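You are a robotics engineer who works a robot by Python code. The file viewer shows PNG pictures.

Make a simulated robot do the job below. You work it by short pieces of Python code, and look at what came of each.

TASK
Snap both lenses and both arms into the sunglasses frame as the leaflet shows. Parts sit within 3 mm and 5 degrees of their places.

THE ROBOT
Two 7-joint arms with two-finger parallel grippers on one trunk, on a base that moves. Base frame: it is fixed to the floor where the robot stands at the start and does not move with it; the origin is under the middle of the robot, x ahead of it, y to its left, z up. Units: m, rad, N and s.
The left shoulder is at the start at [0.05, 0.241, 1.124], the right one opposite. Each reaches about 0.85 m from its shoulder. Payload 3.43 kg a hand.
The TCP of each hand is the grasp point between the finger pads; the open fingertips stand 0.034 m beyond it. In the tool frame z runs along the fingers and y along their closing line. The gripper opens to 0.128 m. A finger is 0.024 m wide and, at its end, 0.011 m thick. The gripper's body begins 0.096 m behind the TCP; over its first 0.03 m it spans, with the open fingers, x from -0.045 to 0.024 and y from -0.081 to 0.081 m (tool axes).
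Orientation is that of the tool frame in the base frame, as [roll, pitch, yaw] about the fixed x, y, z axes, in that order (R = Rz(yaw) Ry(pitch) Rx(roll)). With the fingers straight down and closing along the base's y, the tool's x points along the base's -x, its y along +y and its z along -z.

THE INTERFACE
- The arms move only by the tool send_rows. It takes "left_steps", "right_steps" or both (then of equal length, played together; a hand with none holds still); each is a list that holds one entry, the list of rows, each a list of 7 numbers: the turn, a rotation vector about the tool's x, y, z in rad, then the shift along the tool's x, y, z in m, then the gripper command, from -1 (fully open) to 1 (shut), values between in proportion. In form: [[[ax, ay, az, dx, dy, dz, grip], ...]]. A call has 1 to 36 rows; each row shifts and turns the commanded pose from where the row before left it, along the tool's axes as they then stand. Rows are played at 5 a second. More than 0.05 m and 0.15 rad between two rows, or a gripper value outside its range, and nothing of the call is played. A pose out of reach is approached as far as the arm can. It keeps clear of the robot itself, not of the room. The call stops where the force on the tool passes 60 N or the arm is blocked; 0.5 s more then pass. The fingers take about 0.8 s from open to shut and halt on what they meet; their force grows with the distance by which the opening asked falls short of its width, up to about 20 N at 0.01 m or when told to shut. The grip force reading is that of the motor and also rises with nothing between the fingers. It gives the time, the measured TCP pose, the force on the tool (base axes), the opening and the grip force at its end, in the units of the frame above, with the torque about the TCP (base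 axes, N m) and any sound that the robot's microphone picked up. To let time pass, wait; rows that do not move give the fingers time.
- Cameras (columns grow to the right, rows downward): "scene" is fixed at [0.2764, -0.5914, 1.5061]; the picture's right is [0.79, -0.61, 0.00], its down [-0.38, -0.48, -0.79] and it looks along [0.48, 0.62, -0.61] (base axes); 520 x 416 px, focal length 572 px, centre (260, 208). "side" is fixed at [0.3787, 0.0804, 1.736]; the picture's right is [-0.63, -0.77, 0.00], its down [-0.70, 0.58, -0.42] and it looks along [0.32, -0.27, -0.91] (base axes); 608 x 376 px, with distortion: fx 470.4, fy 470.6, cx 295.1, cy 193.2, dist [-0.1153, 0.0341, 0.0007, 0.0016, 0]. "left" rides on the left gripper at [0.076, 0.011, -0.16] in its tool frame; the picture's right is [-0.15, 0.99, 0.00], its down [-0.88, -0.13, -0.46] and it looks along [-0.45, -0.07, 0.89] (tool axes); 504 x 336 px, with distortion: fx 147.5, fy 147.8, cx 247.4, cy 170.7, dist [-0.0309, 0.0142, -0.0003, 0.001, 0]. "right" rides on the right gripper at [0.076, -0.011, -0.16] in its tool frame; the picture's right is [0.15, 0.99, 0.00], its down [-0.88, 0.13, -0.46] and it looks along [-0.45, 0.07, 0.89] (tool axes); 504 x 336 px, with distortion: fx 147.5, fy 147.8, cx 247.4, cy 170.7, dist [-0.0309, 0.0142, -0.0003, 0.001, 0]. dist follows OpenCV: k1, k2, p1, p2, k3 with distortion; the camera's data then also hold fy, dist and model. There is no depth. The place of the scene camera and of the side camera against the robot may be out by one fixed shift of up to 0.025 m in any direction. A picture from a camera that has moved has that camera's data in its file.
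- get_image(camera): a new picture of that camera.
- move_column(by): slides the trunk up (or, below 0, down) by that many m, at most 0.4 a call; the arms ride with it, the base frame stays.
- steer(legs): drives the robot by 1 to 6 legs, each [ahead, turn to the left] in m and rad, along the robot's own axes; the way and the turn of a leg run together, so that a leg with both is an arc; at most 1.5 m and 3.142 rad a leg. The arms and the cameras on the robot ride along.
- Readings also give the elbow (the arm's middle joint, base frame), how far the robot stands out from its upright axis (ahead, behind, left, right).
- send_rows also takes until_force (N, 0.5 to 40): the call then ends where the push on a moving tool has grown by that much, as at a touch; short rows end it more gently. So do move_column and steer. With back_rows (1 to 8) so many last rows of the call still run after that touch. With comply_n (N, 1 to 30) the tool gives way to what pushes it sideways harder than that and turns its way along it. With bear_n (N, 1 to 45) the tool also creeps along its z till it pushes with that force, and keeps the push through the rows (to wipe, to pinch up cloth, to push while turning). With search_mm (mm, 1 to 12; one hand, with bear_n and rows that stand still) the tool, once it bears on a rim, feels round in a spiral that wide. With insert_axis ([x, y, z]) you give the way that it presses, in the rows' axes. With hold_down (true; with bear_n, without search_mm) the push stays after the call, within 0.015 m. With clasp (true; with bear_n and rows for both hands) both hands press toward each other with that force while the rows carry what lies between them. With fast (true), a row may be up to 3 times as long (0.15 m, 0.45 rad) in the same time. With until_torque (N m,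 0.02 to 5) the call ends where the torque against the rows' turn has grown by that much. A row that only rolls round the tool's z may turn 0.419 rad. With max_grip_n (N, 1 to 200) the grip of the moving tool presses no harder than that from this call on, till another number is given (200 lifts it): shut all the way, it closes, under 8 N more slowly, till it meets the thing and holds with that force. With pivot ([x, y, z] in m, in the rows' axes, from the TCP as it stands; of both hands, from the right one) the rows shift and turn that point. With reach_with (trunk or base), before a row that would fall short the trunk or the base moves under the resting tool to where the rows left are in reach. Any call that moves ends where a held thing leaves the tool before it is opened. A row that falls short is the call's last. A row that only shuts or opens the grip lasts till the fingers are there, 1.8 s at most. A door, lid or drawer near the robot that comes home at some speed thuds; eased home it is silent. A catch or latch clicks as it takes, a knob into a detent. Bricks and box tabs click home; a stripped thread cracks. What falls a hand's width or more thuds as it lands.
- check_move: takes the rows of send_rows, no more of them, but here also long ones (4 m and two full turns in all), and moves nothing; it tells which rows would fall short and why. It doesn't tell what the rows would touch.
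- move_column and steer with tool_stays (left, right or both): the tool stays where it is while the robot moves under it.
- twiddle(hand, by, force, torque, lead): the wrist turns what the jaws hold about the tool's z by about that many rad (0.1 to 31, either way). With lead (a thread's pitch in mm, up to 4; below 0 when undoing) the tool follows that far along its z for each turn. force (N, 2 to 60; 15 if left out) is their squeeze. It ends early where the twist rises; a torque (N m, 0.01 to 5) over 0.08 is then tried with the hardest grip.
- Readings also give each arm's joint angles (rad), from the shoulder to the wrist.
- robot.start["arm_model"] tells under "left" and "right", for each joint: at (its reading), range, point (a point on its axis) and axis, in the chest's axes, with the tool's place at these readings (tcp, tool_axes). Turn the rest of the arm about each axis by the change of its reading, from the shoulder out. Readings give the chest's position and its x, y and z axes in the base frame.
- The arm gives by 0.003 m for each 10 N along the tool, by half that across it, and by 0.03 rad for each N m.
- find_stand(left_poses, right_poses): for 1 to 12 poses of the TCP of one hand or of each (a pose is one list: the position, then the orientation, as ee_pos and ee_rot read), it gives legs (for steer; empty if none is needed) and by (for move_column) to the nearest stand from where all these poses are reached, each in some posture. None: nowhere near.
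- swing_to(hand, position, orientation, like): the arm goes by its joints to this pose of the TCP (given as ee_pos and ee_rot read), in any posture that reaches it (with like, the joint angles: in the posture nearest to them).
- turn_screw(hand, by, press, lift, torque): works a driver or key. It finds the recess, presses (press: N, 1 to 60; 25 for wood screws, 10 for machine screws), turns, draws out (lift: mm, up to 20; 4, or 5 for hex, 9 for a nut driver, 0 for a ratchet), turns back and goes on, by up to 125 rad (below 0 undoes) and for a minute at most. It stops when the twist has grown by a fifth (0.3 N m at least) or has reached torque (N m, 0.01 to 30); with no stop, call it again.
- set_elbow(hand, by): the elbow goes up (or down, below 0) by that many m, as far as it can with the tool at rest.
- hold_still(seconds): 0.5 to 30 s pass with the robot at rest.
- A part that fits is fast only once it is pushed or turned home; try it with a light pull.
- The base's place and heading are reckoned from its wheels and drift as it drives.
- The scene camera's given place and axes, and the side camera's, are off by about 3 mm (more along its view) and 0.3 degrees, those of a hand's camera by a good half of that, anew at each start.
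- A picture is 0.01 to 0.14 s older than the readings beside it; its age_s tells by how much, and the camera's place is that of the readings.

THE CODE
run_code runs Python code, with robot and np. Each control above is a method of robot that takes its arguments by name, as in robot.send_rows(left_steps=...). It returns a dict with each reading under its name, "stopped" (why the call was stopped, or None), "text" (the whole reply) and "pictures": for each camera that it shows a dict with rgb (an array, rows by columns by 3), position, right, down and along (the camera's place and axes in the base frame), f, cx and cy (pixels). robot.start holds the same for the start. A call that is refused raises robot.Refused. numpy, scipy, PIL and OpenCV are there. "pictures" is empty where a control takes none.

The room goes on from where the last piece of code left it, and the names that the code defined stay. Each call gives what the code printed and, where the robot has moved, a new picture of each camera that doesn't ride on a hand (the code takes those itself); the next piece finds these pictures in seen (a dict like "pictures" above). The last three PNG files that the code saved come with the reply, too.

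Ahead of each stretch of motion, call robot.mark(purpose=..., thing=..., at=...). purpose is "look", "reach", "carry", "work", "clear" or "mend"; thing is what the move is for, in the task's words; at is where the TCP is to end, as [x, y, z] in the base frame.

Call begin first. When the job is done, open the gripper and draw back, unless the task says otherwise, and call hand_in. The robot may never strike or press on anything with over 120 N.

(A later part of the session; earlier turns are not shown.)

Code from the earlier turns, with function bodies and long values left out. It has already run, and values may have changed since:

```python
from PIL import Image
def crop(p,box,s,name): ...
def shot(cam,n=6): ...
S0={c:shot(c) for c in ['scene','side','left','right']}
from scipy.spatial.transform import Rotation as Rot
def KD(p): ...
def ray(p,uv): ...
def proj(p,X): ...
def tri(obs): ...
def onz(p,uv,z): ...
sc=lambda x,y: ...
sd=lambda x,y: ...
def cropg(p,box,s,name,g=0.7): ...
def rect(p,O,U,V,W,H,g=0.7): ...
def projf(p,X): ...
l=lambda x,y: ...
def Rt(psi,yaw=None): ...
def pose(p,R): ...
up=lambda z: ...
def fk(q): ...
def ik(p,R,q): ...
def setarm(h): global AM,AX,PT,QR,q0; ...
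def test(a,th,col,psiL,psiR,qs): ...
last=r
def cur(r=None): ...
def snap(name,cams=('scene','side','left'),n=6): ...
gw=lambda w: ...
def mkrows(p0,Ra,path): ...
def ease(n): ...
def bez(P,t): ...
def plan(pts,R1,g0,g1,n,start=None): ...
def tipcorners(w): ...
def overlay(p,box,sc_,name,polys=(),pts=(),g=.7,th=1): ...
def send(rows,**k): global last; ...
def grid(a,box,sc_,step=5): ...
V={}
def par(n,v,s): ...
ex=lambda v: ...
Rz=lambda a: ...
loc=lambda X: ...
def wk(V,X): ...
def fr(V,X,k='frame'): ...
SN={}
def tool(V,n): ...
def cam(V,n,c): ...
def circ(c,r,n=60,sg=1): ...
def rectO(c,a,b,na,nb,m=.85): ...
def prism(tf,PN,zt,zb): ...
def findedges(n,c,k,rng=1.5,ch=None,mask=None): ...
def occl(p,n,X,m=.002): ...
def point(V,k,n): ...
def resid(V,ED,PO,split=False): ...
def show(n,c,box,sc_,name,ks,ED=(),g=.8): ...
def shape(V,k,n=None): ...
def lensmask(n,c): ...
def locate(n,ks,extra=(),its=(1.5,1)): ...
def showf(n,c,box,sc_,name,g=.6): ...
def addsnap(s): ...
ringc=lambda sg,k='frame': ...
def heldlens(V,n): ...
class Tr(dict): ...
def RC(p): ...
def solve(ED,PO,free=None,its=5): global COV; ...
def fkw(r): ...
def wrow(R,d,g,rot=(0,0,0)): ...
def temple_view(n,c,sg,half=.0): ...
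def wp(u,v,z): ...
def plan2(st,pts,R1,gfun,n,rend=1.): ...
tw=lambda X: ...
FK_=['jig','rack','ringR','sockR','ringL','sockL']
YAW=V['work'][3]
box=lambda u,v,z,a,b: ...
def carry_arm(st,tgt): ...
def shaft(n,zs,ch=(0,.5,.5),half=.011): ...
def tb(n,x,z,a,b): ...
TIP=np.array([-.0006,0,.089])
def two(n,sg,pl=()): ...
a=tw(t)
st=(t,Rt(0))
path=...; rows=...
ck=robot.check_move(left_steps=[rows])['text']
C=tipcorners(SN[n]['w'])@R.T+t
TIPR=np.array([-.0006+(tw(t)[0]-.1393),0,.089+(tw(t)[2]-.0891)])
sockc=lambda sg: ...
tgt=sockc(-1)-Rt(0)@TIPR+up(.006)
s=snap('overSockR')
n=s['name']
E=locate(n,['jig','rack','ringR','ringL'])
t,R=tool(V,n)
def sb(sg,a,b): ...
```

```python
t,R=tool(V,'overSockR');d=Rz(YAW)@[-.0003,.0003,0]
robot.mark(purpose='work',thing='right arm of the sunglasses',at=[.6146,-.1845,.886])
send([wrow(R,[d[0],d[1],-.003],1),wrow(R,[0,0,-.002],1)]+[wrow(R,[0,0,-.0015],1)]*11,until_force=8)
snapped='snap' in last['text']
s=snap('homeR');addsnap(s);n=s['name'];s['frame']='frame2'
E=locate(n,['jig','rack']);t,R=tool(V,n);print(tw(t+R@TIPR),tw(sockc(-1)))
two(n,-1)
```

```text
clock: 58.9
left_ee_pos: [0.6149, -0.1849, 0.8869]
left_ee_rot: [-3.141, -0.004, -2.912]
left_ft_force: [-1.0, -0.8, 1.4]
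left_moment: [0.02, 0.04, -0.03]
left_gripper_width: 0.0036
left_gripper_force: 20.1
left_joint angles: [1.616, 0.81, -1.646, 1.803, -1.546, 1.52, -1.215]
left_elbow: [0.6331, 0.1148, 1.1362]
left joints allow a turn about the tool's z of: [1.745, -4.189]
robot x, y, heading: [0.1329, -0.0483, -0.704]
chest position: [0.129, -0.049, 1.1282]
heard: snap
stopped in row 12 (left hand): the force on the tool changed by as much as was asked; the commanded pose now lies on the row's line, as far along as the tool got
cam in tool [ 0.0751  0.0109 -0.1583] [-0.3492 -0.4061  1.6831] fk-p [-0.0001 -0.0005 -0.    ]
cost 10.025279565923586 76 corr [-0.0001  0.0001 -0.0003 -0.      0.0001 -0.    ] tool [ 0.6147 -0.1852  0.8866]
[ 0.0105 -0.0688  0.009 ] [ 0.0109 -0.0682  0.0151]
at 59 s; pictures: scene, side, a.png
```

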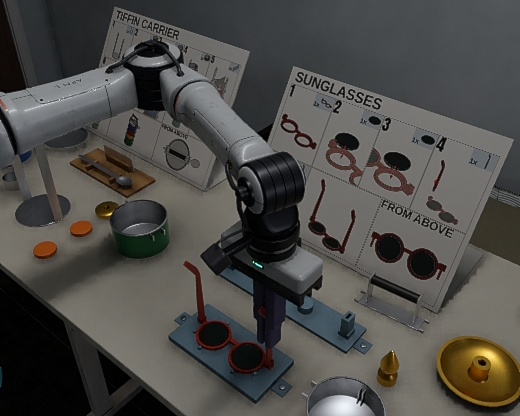

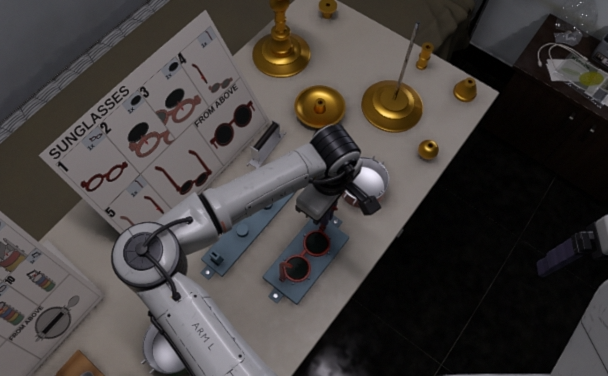

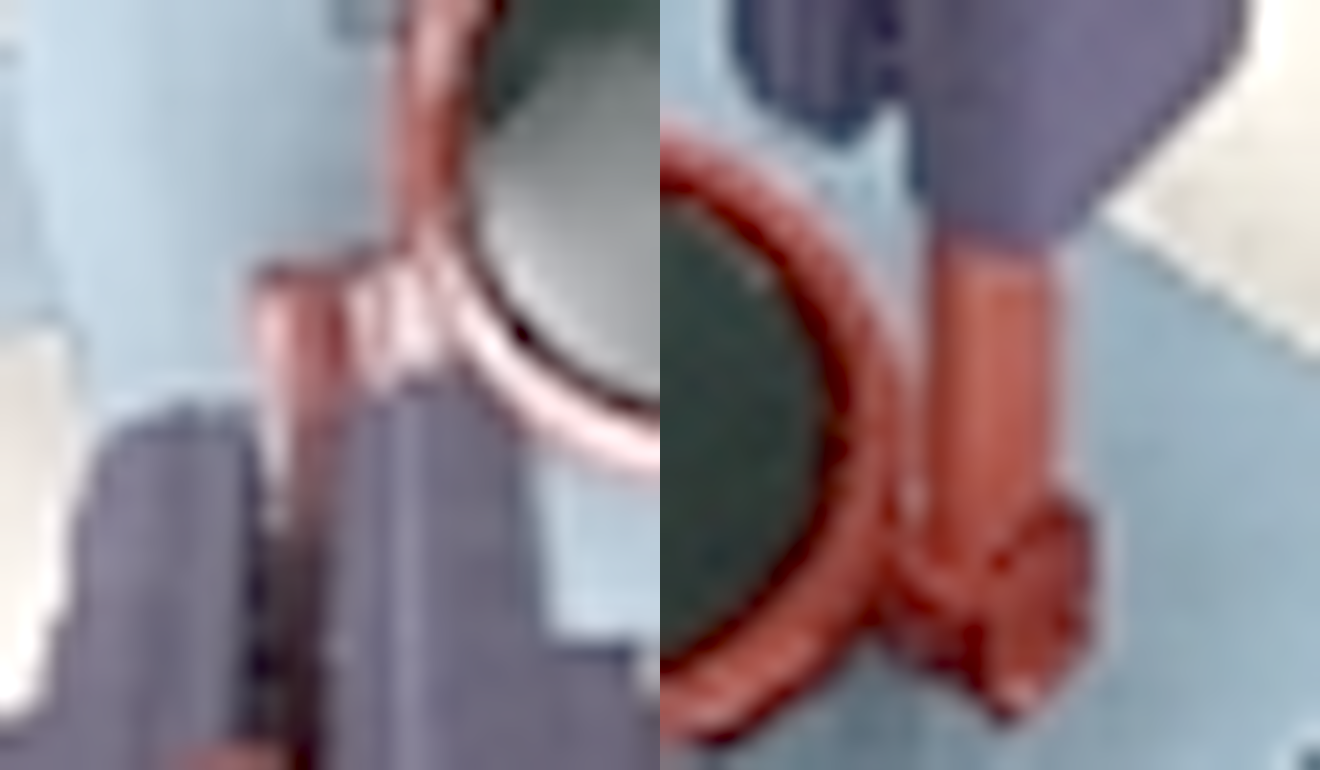

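```python
t,R=tool(V,'homeR')
send([wrow(R,[0,0,.001],1)]*3,until_force=5)
s=snap('pullR');addsnap(s);n=s['name']
E=locate(n,['jig','rack']);t,R=tool(V,n);print(tw(t+R@TIPR))
d=np.abs(SN['homeR']['scene']['f32']-SN['pullR']['scene']['f32'])
Image.fromarray(np.hstack([cropg(SN['pullR']['scene'],(175,250,295,385),6,None,.6),cropg({'f32':d},(175,250,295,385),6,None,.8)])).save('a.png')
```

```text
clock: 59.8
left_ee_pos: [0.6153, -0.1836, 0.8898]
left_ee_rot: [-3.139, -0.004, -2.912]
left_ft_force: [-0.5, -0.5, -0.7]
left_moment: [-0.02, 0.01, -0.04]
left_gripper_width: 0.0036
left_gripper_force: 19.8
left_joint angles: [1.62, 0.812, -1.642, 1.806, -1.545, 1.524, -1.213]
left_elbow: [0.6341, 0.1162, 1.1375]
left joints allow a turn about the tool's z of: [1.745, -4.189]
robot x, y, heading: [0.1329, -0.0483, -0.704]
chest position: [0.1291, -0.049, 1.1283]
cam in tool [ 0.0778  0.0107 -0.1587] [-0.3515 -0.4069  1.682 ] fk-p [-0.0001 -0.0018  0.    ]
cost 13.127157995693178 77 corr [-0.0007  0.0001 -0.0004 -0.      0.0008 -0.0001] tool [ 0.6145 -0.185   0.8894]
[ 0.0104 -0.0688  0.0118]
at 60 s; pictures: scene, side, a.png
```

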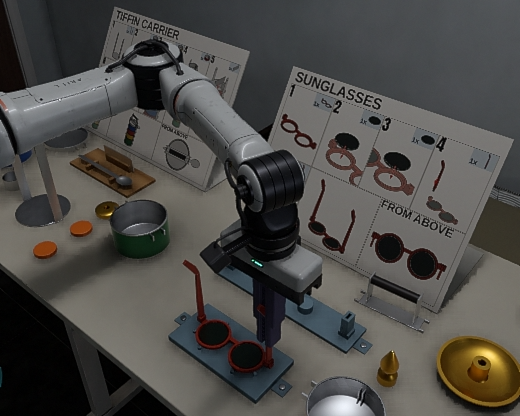

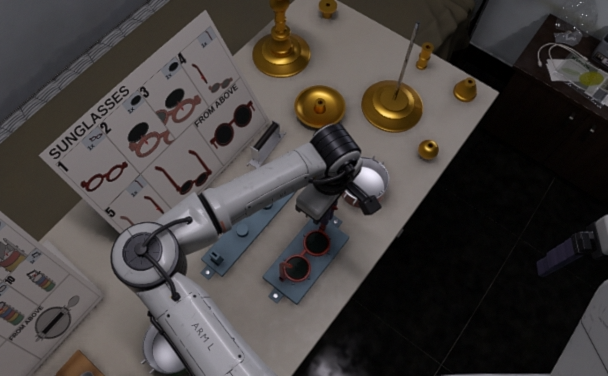

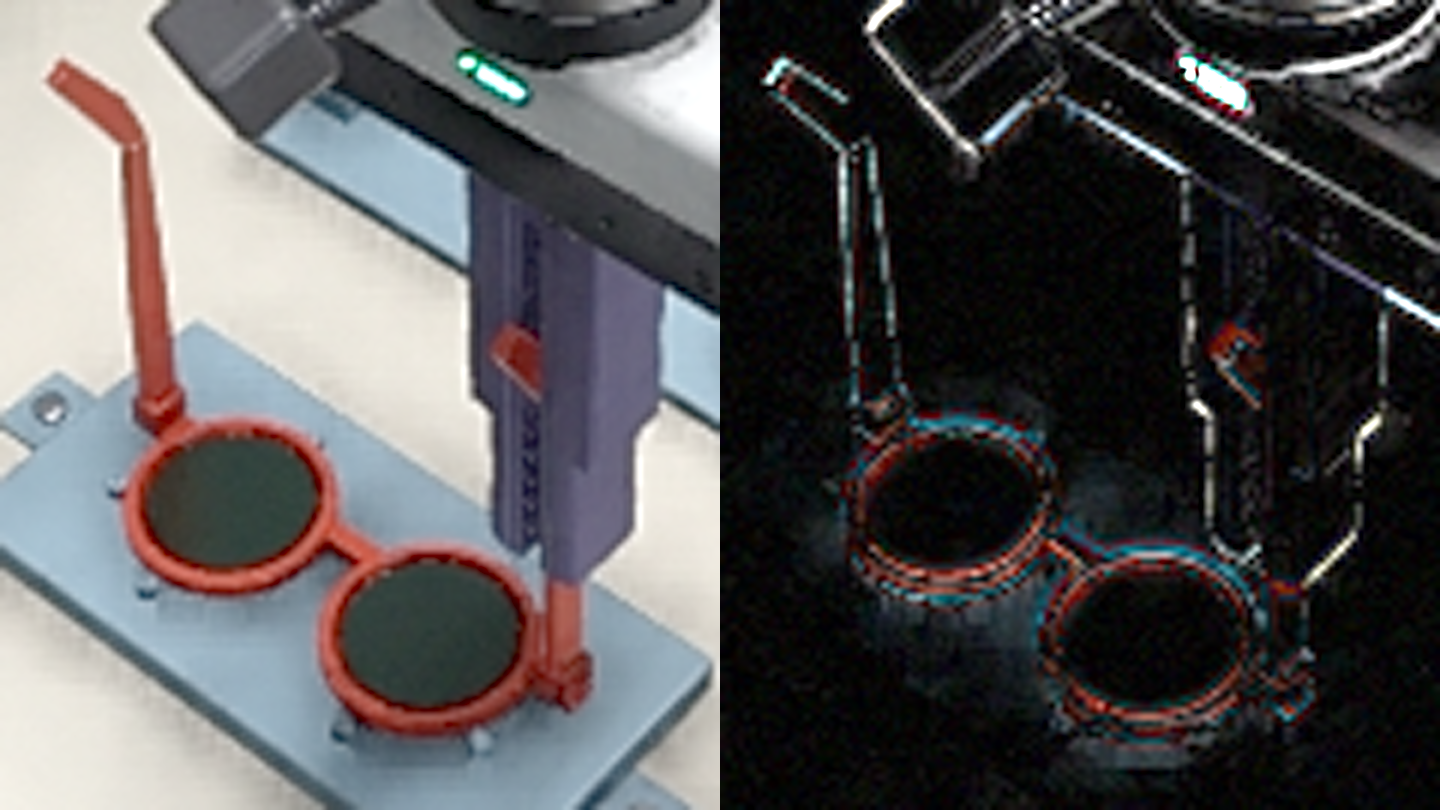

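```python
send([wrow(R,[0,0,-.001],1)]*5,until_force=1.5)
t,_=fkw(last);tgt=t+Rz(YAW)@[.035,0,.165]
robot.mark(purpose='clear',thing='sunglasses',at=[float(x) for x in tgt])
send([[0,0,0,0,0,0,gw(.04)]])
assert last['left_gripper_width']>.025
rows,path=plan2((t,Rt(0)),[t+up(.08),tgt],Rt(0),lambda x:gw(np.interp(x,[0,.45,1],[.04,.05,.128])),9)
send(rows)
s=snap('end');addsnap(s);n='end';par('frame3',V['frame2'],[.002,.002,.02]);s['frame']='frame3'
E=locate(n,['jig','rack','ringR','ringL'],extra=['frame3']);print(V['frame3'])
# expected places: lens discs and upright arms
def armpoly(sg):
    q=V['sock'];return fr(V,[[q[0]+u,sg*q[1],z] for u,z in[(-.0055,.016),(-.0035,.108),(-.0248,.145),(-.019,.149),(.0035,.110),(.0055,.016)]],'frame3')
def disc(sg):
    P_,_=circ([0,sg*V['ring'][0]],.0225);return fr(V,np.c_[P_,np.full(len(P_),.007)],'frame3')
pl=[armpoly(1),armpoly(-1),disc(1),disc(-1)]
Image.fromarray(np.hstack([overlay(cam(V,n,'scene'),(175,250,290,385),7,None,p_,g=.6) for p_ in([],pl)])).save('a.png')
overlay(cam(V,n,'left'),(225,80,345,160),11,'b.png',pl,g=.8);overlay(cam(V,n,'side'),(265,200,345,295),10,'c.png',pl,g=.7)
d=np.abs(s['scene']['f32']-S0['scene']['f32']).max(2)
```

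```text
clock: 61.2
left_ee_pos: [0.6145, -0.1845, 0.8862]
left_ee_rot: [-3.139, -0.004, -2.912]
left_ft_force: [-0.4, -1.1, -0.3]
left_moment: [0.01, 0.03, 0.01]
left_gripper_width: 0.0036
left_gripper_force: 20.4
left_joint angles: [1.616, 0.81, -1.644, 1.805, -1.548, 1.522, -1.215]
left_elbow: [0.6321, 0.117, 1.136]
left joints allow a turn about the tool's z of: [1.745, -4.189]
robot x, y, heading: [0.1329, -0.0483, -0.704]
chest position: [0.1291, -0.049, 1.1283]
stopped in row 4 (left hand): the force on the tool changed by as much as was asked; the commanded pose now lies on the row's line, as far along as the tool got
clock: 61.9
left_ee_pos: [0.6145, -0.1844, 0.8862]
left_ee_rot: [-3.141, -0.004, -2.912]
left_ft_force: [0.6, -0.1, 0.0]
left_mean force: [-0.05, -0.32, -0.1]
left_moment: [0.0, 0.0, -0.01]
left_gripper_width: 0.0396
left_gripper_force: 0.1
left_joint angles: [1.614, 0.81, -1.644, 1.805, -1.548, 1.522, -1.215]
left_elbow: [0.6321, 0.117, 1.136]
left joints allow a turn about the tool's z of: [1.745, -4.189]
robot x, y, heading: [0.1329, -0.0483, -0.704]
chest position: [0.1291, -0.049, 1.1283]
max row 0.0 0.0243
clock: 64.1
left_ee_pos: [0.6484, -0.1749, 1.0528]
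left_ee_rot: [-3.136, -0.001, -2.916]
left_ft_force: [0.7, -0.1, -0.2]
left_moment: [0.04, 0.0, 0.03]
left_gripper_width: 0.1276
left_gripper_force: 0.0
left_joint angles: [1.881, 0.777, -1.504, 1.588, -1.333, 1.841, -1.356]
left_elbow: [0.6247, 0.1106, 1.1988]
left joints allow a turn about the tool's z of: [1.571, -4.363]
robot x, y, heading: [0.1329, -0.0483, -0.704]
chest position: [0.1291, -0.0491, 1.1287]
cam in tool [ 0.0769  0.0104 -0.1577] [-0.348  -0.4041  1.6815] fk-p [-0.0005 -0.0018 -0.0006]
cost 54.72420400022008 196 corr [-0.0001  0.0001 -0.0003  0.0001 -0.0001 -0.0005] tool [ 0.6479 -0.1762  1.052 ]
[-0.0008 -0.0008 -0.0048]
at 64 s; pictures: scene, side, a.png, b.png, c.png
```

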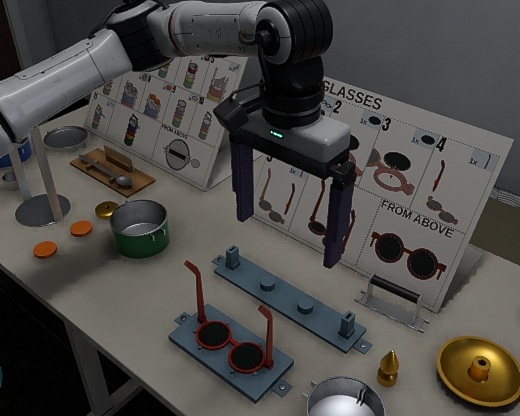

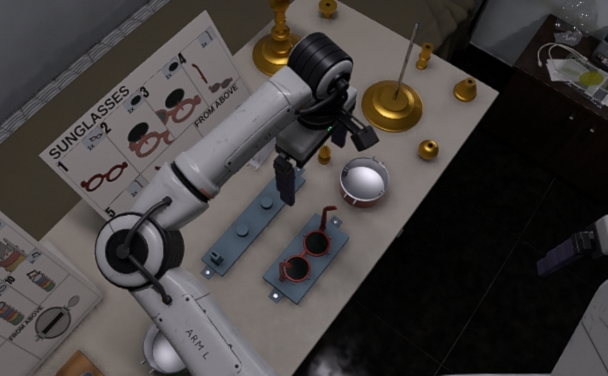

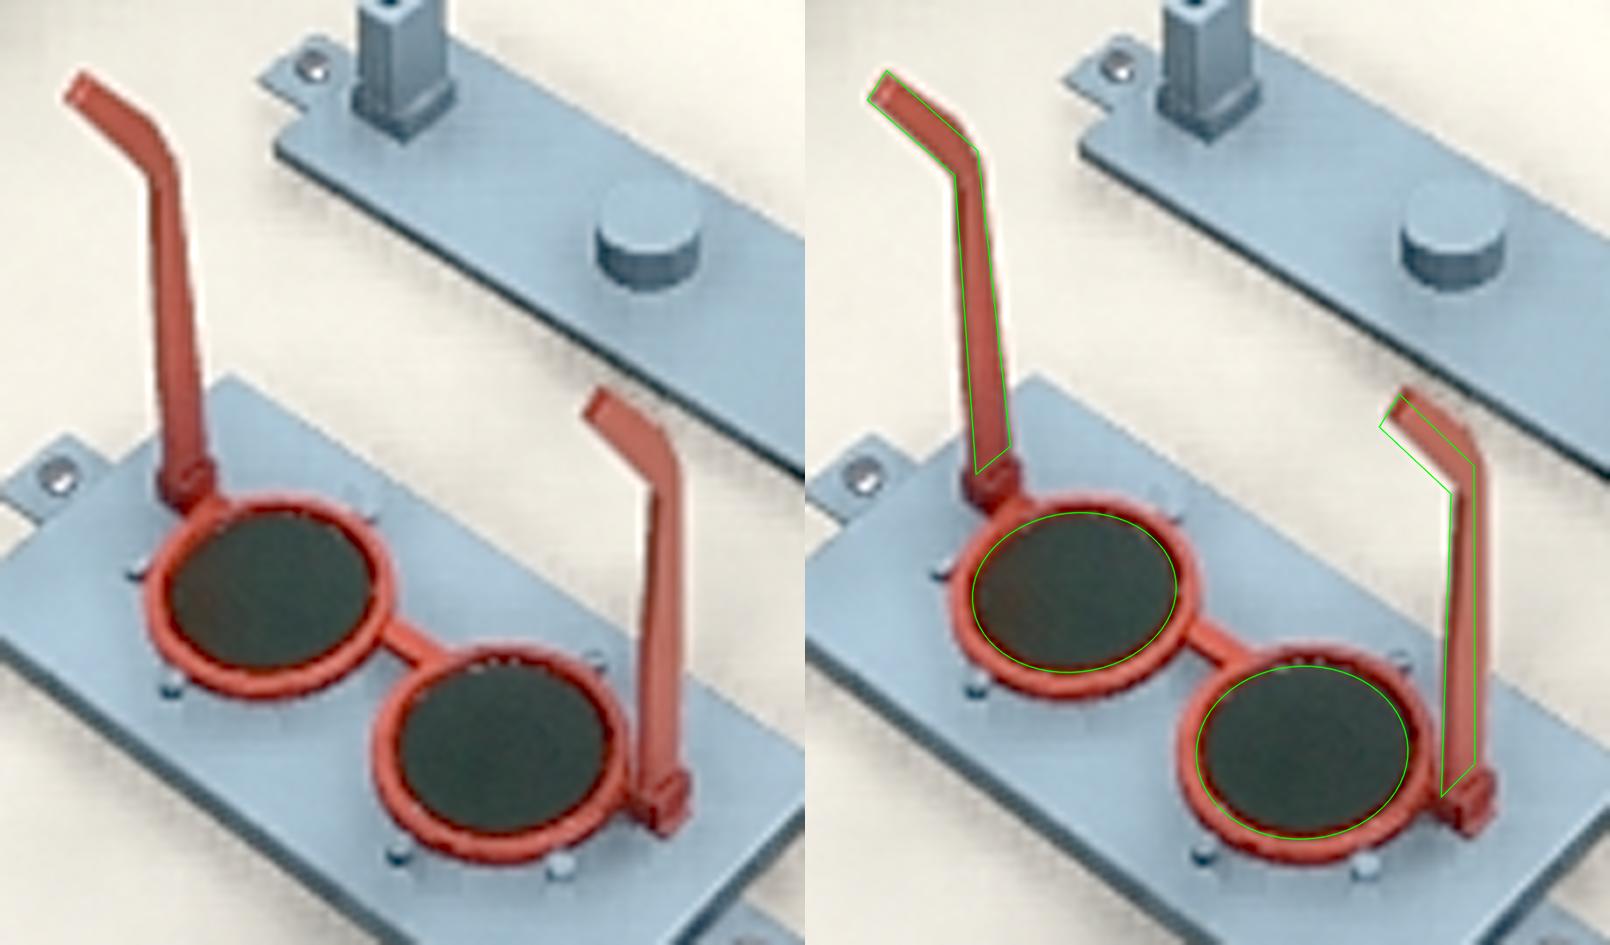

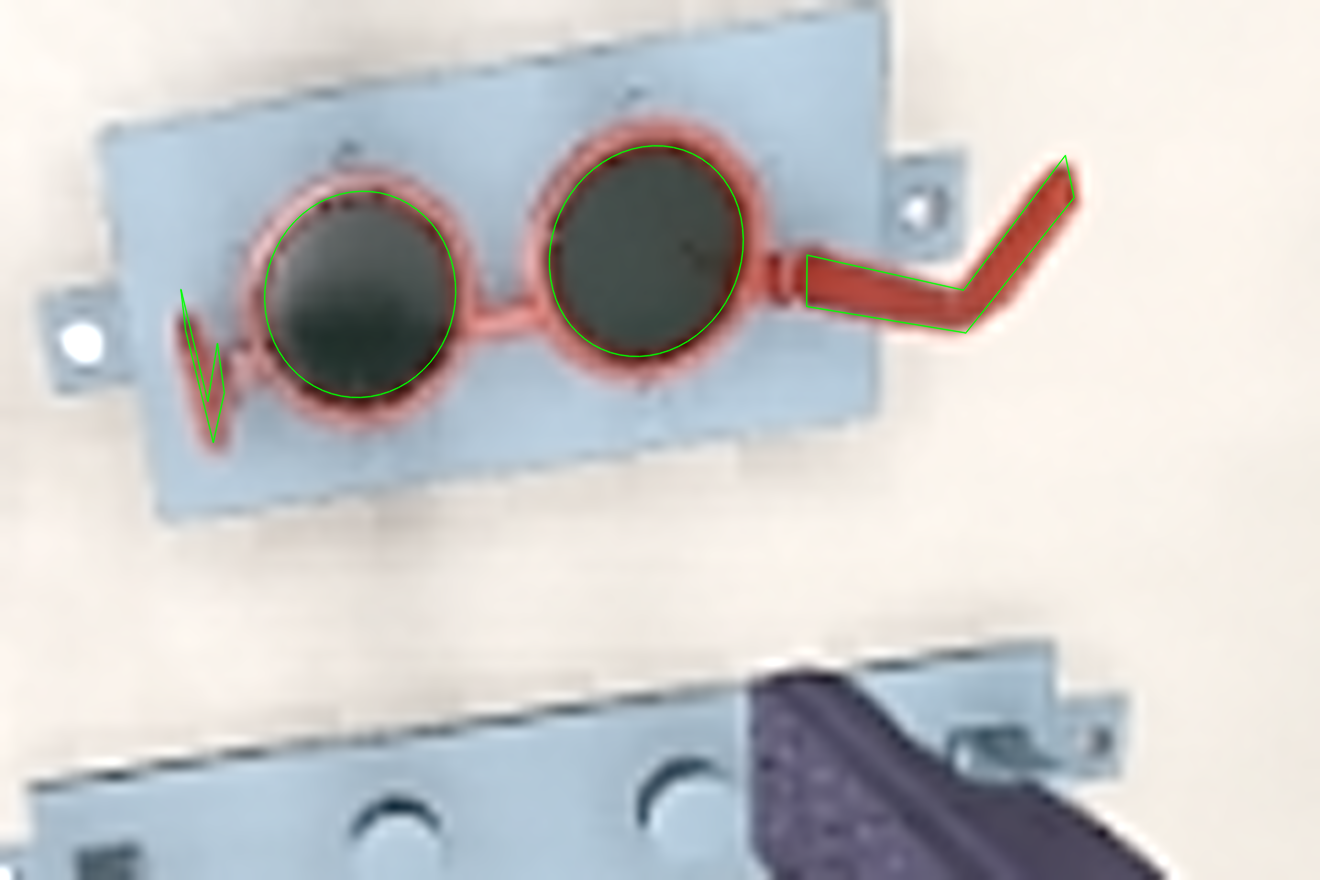

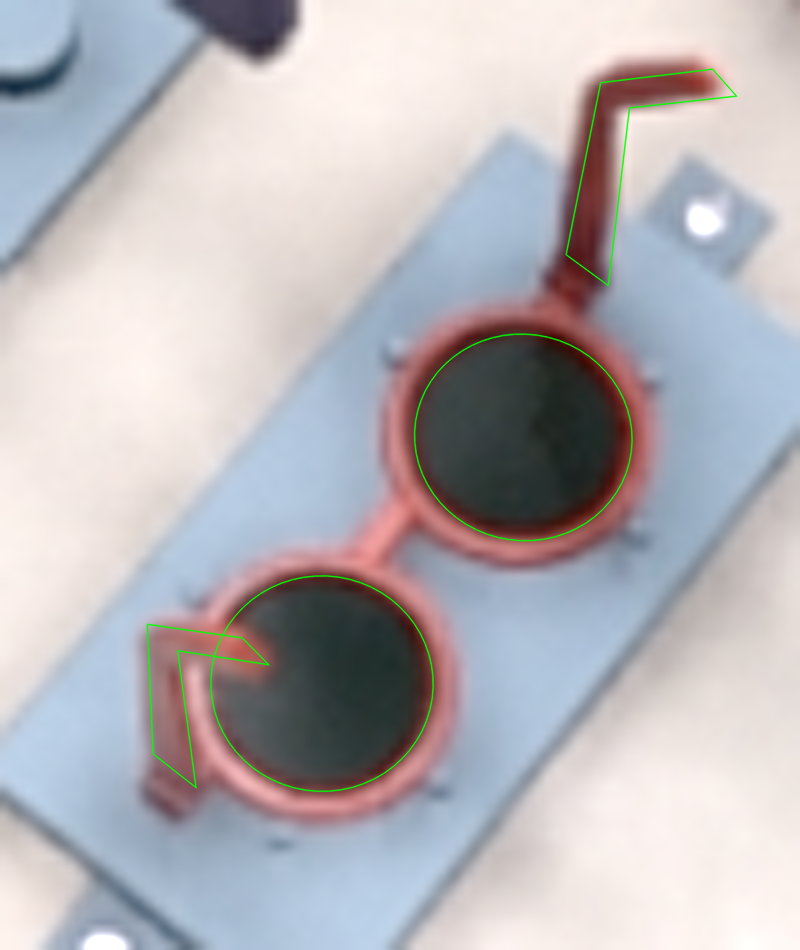

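Request:
hand_in()

```text
Handed in.
```

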